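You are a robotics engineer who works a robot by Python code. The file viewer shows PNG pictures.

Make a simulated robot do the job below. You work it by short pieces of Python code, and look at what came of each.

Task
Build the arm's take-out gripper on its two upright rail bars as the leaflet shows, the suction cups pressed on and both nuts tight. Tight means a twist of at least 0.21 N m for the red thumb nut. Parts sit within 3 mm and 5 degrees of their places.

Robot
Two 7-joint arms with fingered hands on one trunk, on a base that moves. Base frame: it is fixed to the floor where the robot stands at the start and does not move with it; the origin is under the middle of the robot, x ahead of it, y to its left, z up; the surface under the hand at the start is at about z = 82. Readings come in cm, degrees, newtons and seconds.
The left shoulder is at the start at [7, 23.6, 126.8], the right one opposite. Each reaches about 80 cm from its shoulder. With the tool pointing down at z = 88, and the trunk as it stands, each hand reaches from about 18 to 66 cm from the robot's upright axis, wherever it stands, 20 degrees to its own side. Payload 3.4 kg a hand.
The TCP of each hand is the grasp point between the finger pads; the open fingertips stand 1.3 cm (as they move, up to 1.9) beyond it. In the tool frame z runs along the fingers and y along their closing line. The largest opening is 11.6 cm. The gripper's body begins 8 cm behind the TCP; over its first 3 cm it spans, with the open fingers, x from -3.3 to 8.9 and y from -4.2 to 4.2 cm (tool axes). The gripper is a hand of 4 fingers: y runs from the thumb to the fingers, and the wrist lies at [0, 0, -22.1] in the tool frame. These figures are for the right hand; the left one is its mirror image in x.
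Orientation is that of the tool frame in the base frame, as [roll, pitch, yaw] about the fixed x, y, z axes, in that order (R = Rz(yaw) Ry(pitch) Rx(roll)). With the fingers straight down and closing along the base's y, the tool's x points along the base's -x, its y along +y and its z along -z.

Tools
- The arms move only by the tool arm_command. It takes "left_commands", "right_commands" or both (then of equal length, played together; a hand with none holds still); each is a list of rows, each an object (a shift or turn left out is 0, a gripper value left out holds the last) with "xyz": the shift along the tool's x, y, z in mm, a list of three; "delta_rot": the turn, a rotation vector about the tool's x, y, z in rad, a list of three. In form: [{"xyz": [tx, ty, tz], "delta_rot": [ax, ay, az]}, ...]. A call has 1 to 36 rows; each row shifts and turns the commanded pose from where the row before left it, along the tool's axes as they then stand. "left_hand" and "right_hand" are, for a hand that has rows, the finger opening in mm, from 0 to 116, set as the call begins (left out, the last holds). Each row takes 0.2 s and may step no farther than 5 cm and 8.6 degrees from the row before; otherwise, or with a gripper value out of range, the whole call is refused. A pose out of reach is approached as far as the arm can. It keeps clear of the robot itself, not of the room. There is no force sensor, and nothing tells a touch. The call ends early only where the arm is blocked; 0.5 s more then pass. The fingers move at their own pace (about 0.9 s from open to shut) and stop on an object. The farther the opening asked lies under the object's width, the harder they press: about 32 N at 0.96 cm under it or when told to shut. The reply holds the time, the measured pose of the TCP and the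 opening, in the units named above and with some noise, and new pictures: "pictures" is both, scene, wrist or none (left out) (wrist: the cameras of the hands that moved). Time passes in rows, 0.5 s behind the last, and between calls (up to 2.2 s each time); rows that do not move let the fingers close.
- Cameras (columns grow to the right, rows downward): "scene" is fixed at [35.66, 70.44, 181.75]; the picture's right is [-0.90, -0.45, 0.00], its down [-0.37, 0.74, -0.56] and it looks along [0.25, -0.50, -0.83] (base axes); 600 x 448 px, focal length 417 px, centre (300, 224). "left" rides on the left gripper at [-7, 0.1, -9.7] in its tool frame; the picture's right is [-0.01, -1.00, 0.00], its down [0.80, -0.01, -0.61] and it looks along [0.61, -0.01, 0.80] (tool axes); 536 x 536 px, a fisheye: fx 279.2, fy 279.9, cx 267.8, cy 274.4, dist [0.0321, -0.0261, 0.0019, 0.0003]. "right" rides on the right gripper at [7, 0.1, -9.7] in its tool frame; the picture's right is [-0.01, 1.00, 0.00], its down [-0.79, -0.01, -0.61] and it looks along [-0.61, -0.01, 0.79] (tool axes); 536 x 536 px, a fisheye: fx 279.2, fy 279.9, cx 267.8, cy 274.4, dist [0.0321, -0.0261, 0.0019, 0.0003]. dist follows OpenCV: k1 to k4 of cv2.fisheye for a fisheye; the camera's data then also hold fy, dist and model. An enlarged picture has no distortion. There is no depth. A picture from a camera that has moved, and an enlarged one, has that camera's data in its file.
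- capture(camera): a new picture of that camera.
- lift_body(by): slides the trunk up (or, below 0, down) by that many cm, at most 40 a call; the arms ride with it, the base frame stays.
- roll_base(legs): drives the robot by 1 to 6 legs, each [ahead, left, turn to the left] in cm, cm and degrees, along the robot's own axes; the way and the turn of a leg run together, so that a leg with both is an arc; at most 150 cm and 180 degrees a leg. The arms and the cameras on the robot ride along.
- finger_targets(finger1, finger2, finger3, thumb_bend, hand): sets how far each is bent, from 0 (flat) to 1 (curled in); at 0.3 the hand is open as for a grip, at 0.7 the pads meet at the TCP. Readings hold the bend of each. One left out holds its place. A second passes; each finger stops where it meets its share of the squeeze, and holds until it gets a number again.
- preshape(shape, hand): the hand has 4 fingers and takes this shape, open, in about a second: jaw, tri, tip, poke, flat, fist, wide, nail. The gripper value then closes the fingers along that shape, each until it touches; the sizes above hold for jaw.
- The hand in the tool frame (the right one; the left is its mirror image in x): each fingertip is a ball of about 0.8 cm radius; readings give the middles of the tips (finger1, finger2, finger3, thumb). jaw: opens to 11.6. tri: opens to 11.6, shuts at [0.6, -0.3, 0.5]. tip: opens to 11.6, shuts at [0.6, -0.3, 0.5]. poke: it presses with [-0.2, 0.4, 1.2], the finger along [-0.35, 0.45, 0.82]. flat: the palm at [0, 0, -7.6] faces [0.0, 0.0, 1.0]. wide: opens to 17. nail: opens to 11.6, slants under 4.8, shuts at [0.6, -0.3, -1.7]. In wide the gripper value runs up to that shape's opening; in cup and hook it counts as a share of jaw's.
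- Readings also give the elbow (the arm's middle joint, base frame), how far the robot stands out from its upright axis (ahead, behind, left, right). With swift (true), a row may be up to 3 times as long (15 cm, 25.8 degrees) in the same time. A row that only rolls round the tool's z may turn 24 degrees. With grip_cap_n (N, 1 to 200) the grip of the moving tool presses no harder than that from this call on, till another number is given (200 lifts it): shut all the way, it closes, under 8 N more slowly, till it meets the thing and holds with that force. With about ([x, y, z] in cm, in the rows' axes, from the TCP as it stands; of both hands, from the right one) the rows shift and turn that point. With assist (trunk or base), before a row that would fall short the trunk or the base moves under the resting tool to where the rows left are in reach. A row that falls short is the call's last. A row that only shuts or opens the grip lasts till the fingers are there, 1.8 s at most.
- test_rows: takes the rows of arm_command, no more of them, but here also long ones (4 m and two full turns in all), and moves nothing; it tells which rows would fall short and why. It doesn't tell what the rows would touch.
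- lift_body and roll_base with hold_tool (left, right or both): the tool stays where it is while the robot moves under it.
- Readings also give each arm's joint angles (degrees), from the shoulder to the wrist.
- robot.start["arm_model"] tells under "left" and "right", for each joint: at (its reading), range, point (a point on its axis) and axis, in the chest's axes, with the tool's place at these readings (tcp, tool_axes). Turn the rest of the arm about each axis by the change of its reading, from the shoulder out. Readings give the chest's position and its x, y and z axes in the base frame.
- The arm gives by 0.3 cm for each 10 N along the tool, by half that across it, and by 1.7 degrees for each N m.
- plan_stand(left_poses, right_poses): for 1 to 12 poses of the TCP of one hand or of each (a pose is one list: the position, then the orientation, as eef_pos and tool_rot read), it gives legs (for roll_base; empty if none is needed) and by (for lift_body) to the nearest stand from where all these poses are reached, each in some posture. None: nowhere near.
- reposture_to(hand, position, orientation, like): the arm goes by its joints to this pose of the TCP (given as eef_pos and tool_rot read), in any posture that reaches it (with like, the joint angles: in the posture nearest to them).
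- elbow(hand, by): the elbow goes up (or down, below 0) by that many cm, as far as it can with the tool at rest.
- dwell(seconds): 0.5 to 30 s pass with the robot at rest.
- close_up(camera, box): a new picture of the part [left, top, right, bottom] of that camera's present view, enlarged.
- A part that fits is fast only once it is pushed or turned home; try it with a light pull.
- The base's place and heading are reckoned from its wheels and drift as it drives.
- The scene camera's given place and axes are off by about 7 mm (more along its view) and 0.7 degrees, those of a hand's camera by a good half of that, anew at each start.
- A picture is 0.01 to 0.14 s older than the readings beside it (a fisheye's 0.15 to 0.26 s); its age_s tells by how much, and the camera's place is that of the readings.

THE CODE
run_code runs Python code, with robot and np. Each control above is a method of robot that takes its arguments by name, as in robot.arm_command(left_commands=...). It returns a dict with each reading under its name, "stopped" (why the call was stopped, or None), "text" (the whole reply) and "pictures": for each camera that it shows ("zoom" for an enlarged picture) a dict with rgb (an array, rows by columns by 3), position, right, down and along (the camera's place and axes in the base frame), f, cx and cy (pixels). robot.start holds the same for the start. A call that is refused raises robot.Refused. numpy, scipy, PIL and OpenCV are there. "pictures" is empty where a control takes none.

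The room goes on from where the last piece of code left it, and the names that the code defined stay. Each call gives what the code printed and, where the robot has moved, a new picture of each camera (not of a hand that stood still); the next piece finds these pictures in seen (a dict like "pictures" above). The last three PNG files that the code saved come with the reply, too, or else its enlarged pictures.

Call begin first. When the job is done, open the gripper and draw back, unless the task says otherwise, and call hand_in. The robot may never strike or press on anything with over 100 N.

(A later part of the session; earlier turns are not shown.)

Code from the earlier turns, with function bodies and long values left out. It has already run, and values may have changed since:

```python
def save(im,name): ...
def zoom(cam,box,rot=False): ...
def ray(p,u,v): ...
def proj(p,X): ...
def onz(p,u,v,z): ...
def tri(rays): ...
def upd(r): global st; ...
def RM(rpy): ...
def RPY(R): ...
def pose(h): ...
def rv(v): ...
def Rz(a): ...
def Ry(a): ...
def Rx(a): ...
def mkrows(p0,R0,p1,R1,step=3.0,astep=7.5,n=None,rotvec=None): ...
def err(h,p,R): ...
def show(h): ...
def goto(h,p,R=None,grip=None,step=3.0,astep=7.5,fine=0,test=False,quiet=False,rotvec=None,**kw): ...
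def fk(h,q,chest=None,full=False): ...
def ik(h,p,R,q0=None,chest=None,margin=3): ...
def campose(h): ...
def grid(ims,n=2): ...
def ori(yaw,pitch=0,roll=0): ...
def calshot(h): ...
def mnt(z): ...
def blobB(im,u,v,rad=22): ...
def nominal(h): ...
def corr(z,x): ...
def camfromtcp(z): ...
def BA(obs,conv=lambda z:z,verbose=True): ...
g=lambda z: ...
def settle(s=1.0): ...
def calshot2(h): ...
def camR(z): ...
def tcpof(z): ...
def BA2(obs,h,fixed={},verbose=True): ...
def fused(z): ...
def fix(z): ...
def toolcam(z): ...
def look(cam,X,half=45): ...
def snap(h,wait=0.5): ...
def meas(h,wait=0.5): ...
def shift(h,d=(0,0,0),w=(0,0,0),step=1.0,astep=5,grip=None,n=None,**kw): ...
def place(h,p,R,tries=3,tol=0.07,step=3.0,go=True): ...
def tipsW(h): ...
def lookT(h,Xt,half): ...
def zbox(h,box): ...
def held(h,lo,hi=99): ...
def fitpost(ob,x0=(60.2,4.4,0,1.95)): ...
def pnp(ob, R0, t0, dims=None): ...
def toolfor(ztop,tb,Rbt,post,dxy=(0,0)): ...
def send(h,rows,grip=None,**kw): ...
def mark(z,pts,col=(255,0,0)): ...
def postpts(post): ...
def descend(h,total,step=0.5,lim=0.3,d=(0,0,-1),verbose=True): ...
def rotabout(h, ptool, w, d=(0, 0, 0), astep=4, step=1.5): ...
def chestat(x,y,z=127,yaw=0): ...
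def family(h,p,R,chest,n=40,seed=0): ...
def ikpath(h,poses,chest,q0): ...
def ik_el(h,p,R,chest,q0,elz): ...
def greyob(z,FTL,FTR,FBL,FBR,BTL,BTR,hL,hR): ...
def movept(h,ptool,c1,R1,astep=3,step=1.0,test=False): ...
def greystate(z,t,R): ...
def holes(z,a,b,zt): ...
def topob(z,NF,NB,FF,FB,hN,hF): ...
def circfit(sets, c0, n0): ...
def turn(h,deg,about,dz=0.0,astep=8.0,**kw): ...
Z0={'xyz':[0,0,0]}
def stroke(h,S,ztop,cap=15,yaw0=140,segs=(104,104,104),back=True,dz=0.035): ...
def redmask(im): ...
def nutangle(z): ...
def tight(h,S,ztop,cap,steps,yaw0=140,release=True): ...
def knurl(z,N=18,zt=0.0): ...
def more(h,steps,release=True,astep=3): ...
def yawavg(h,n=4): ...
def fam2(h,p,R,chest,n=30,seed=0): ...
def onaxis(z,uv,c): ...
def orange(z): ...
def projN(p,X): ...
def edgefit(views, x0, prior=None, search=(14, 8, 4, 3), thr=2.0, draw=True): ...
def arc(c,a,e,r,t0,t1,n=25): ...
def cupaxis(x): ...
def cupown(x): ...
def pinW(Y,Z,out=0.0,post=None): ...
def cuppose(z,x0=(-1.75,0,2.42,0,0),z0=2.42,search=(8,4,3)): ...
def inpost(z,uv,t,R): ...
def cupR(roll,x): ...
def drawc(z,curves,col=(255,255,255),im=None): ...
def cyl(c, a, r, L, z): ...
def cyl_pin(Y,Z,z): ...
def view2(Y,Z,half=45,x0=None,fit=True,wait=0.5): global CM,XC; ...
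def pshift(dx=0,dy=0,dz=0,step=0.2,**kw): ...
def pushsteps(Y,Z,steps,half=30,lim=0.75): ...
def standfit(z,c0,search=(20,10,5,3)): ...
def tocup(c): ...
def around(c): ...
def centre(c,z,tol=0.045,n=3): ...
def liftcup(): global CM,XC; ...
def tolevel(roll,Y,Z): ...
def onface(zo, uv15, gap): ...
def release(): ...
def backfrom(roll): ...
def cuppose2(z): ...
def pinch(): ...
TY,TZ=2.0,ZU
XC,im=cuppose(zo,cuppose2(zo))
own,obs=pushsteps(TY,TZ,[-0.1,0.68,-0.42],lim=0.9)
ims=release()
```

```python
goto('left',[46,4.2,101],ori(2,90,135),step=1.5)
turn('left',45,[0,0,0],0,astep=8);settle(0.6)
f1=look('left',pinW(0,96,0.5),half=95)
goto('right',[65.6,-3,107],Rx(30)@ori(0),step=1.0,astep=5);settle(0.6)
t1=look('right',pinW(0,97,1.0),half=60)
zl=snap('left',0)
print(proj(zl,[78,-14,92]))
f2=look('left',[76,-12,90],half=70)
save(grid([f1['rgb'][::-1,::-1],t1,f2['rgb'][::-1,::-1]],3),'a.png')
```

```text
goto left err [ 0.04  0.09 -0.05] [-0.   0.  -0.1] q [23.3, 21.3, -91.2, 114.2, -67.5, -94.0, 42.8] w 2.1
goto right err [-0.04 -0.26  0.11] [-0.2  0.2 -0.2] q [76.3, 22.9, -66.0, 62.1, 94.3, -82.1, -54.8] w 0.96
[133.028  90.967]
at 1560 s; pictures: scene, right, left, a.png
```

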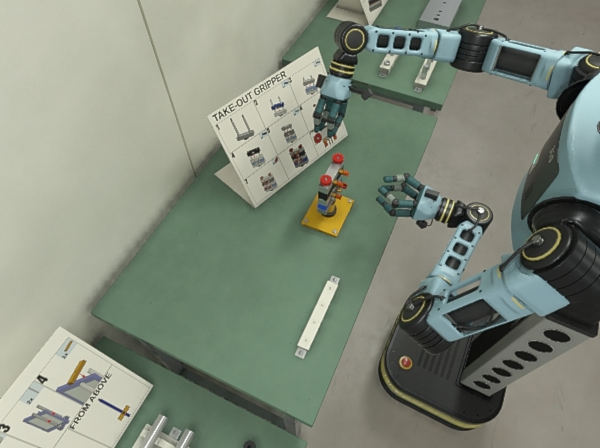

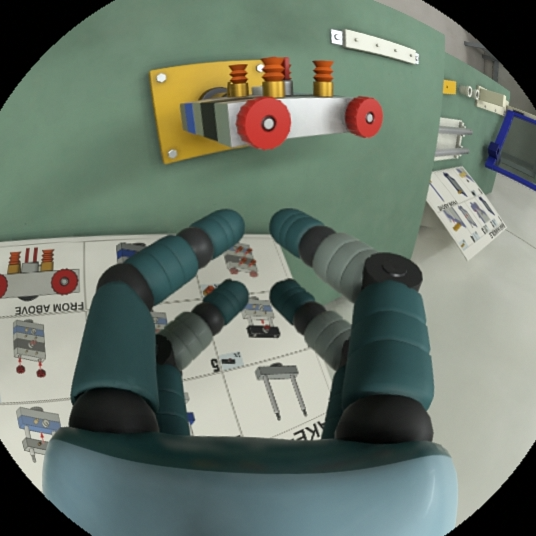

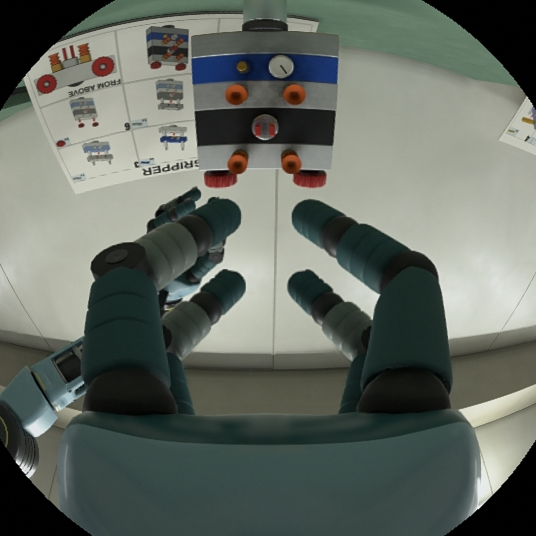

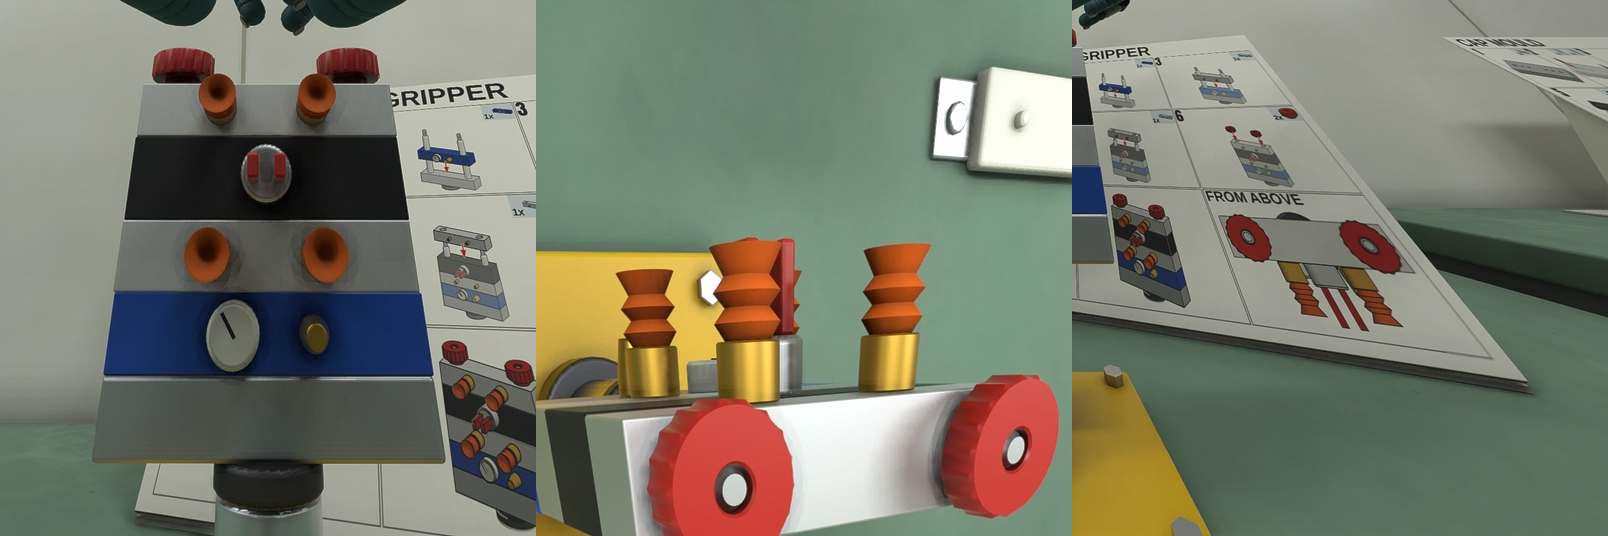

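```python
goto('right',[65.4,3.6,107],Rx(12)@ori(0),step=1.0,astep=5);settle(0.6)
t2=look('right',pinW(0,97,1.0),half=55)
goto('right',[62,0,114],Rx(12)@ori(0),step=1.5)
goto('right',[46,-20,112],ori(10,10),step=2.5)
send('right',[Z0]*5,grip=110,grip_cap_n=200)
goto('left',[44,18,103],ori(2,90,180),step=2)
goto('left',[42,28,106],ori(180,-10),step=2,astep=5)
send('left',[Z0]*5,grip=110,grip_cap_n=200)
settle(3)
s1=look('scene',[60,4.5,94],half=45)
l1=look('left',[60,4.5,94],half=60)
r1_=look('right',[60,4.5,94],half=60)
show('left');show('right')
save(grid([t2,s1,l1,r1_],2),'a.png')
```

```text
goto right err [-0.06  0.04 -0.09] [-0.1 -0.  -0.1] q [85.4, 2.6, -74.5, 45.6, 84.8, -89.3, -47.9] w 0.96
goto right err [0.06 0.01 0.11] [-0.  -0.1 -0. ] q [89.4, 14.9, -72.5, 65.3, 89.8, -96.3, -39.1] w 0.96
goto right err [0.1  0.01 0.  ] [0.097 0.017 0.317] q [81.9, 68.9, -67.3, 130.7, 89.6, -97.3, -38.8] w 0.96
goto left err [-0.08 -0.33 -0.14] [ 0.134 -0.268  0.1  ] q [29.3, 54.7, -99.1, 137.0, -67.2, -93.4, 9.6] w 2.1
NOTE: left hand out of reach, approached as far as the arm can: row 3 (row 3: joint 4 at its end (1 is at the shoulder); short by 0.7 cm and 5.0 degrees)
goto left err [-1.79  8.62  2.76] [-1.26  71.692 -1.586] q [31.6, 59.1, -98.4, 143.9, -57.0, -92.3, 7.0] w 2.1
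left [43.79, 19.38, 103.25] [-179.4, -81.8, 1.3] w 10.92 q [31.6, 59.0, -98.4, 143.9, -57.0, -92.4, 7.0] elb [21.32, 48.71, 112.72] chest [6.54, 2.81, 126.91]
right [45.91, -19.94, 112.21] [179.9, 9.8, -170.4] w 10.99 q [82.3, 68.7, -67.0, 130.4, 90.2, -97.8, -38.8] elb [25.73, -45.25, 126.18] chest [6.54, 2.81, 126.91]
at 1577 s; pictures: scene, right, left, a.png
```

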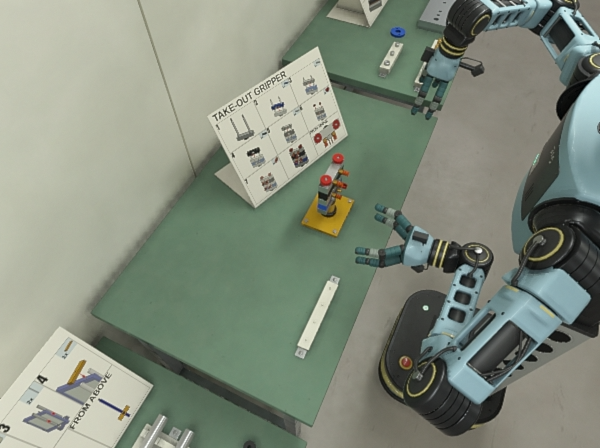

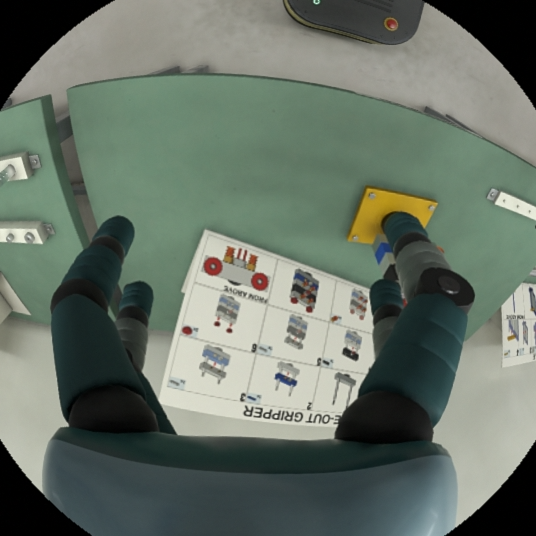

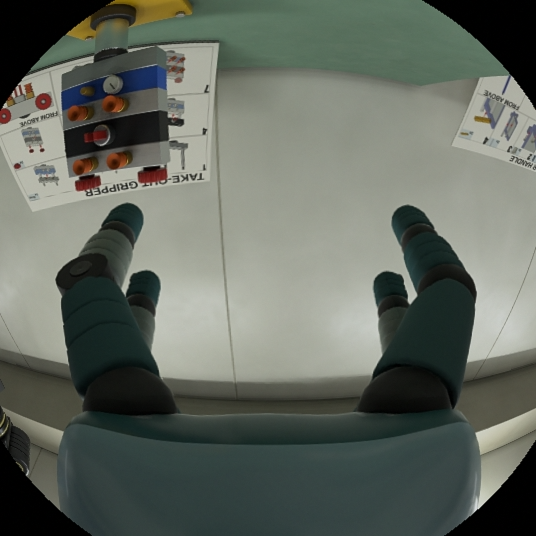

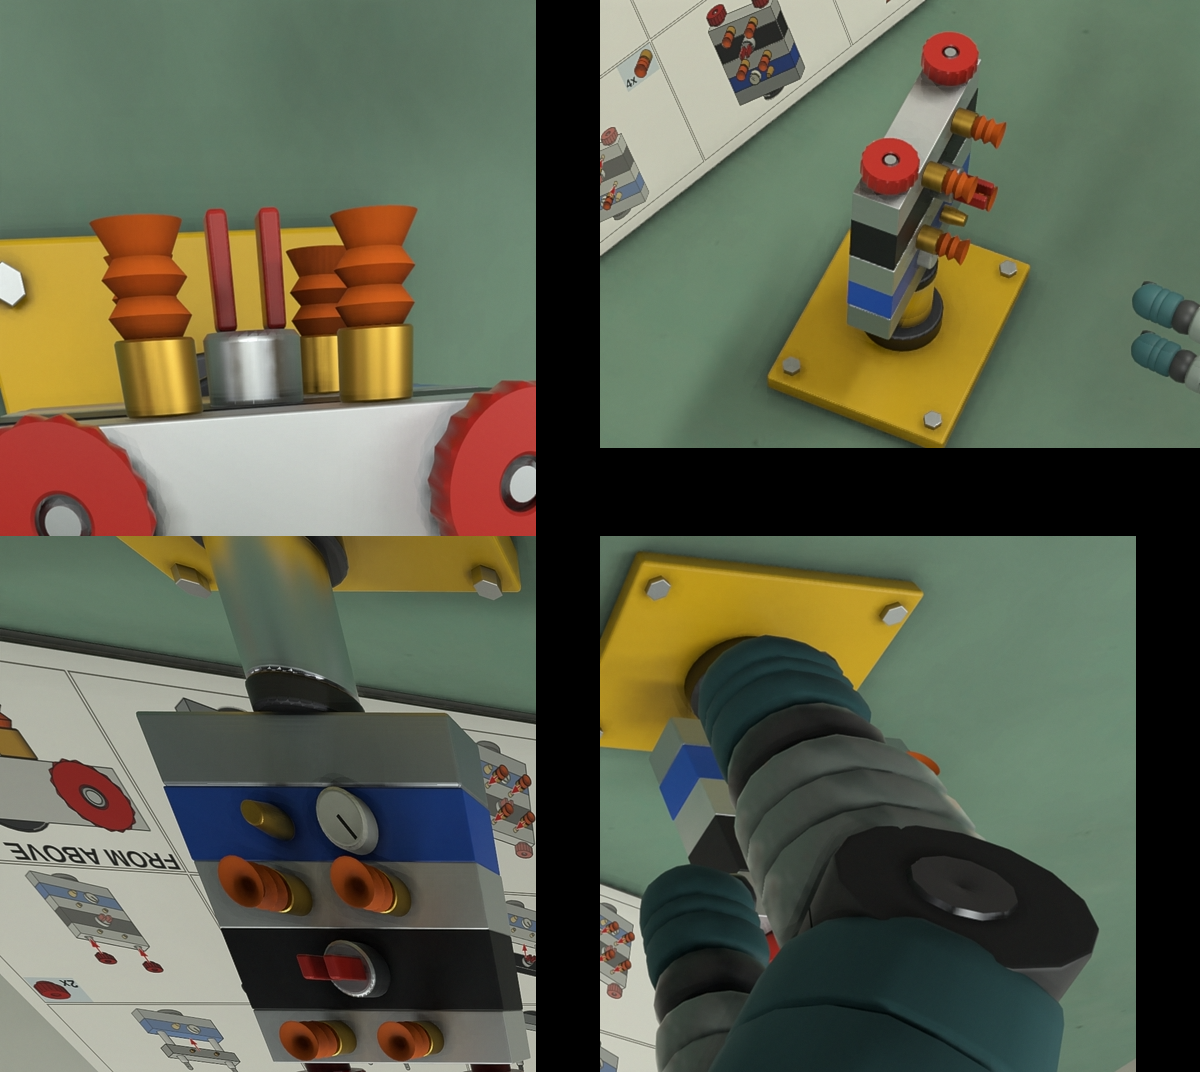

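```python
upd(robot.roll_base(legs=[[-6,0,0]]));settle(2)
show('left');show('right')
s1=look('scene',[60,4.5,94],half=45);save(s1['rgb'],'a.png')
```

```text
left [37.92, 19.16, 103.32] [-179.4, -81.8, 1.3] w 10.92 q [31.6, 59.0, -98.4, 143.9, -57.0, -92.4, 7.0] elb [15.59, 48.57, 112.38] chest [0.46, 2.72, 126.86]
right [39.84, -20.03, 112.06] [179.9, 9.8, -170.4] w 10.99 q [82.3, 68.7, -67.0, 130.4, 90.2, -97.8, -38.8] elb [19.77, -45.46, 126.49] chest [0.46, 2.72, 126.86]
at 1581 s; pictures: scene, right, left, a.png
```

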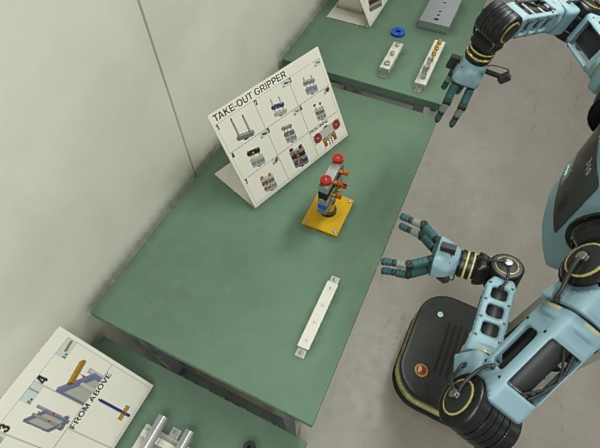

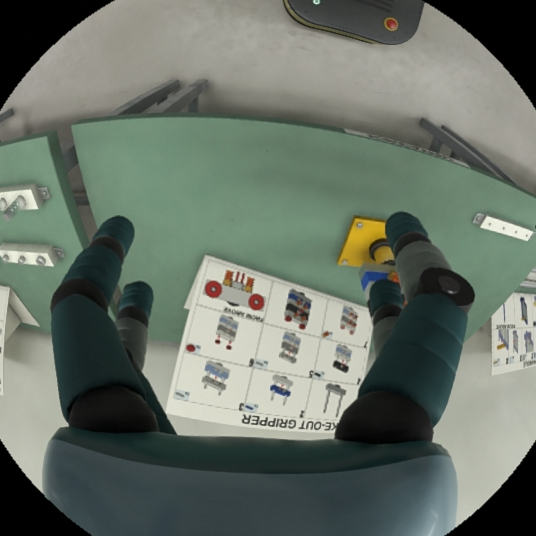

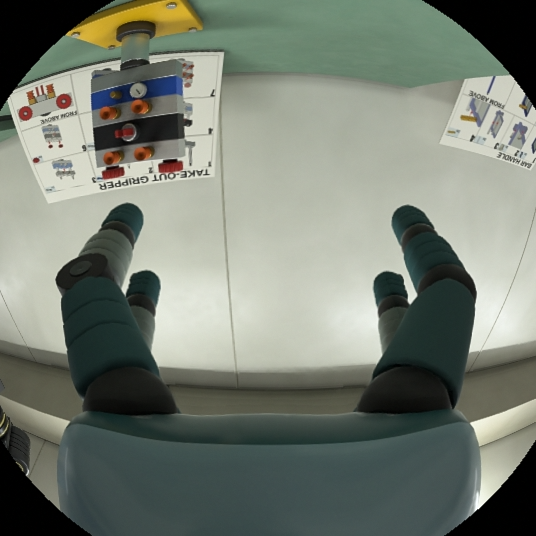

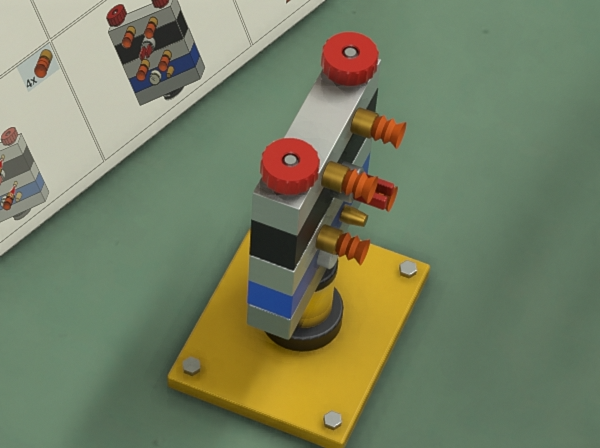

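Request:
hand_in()

```text
Handed in.
```

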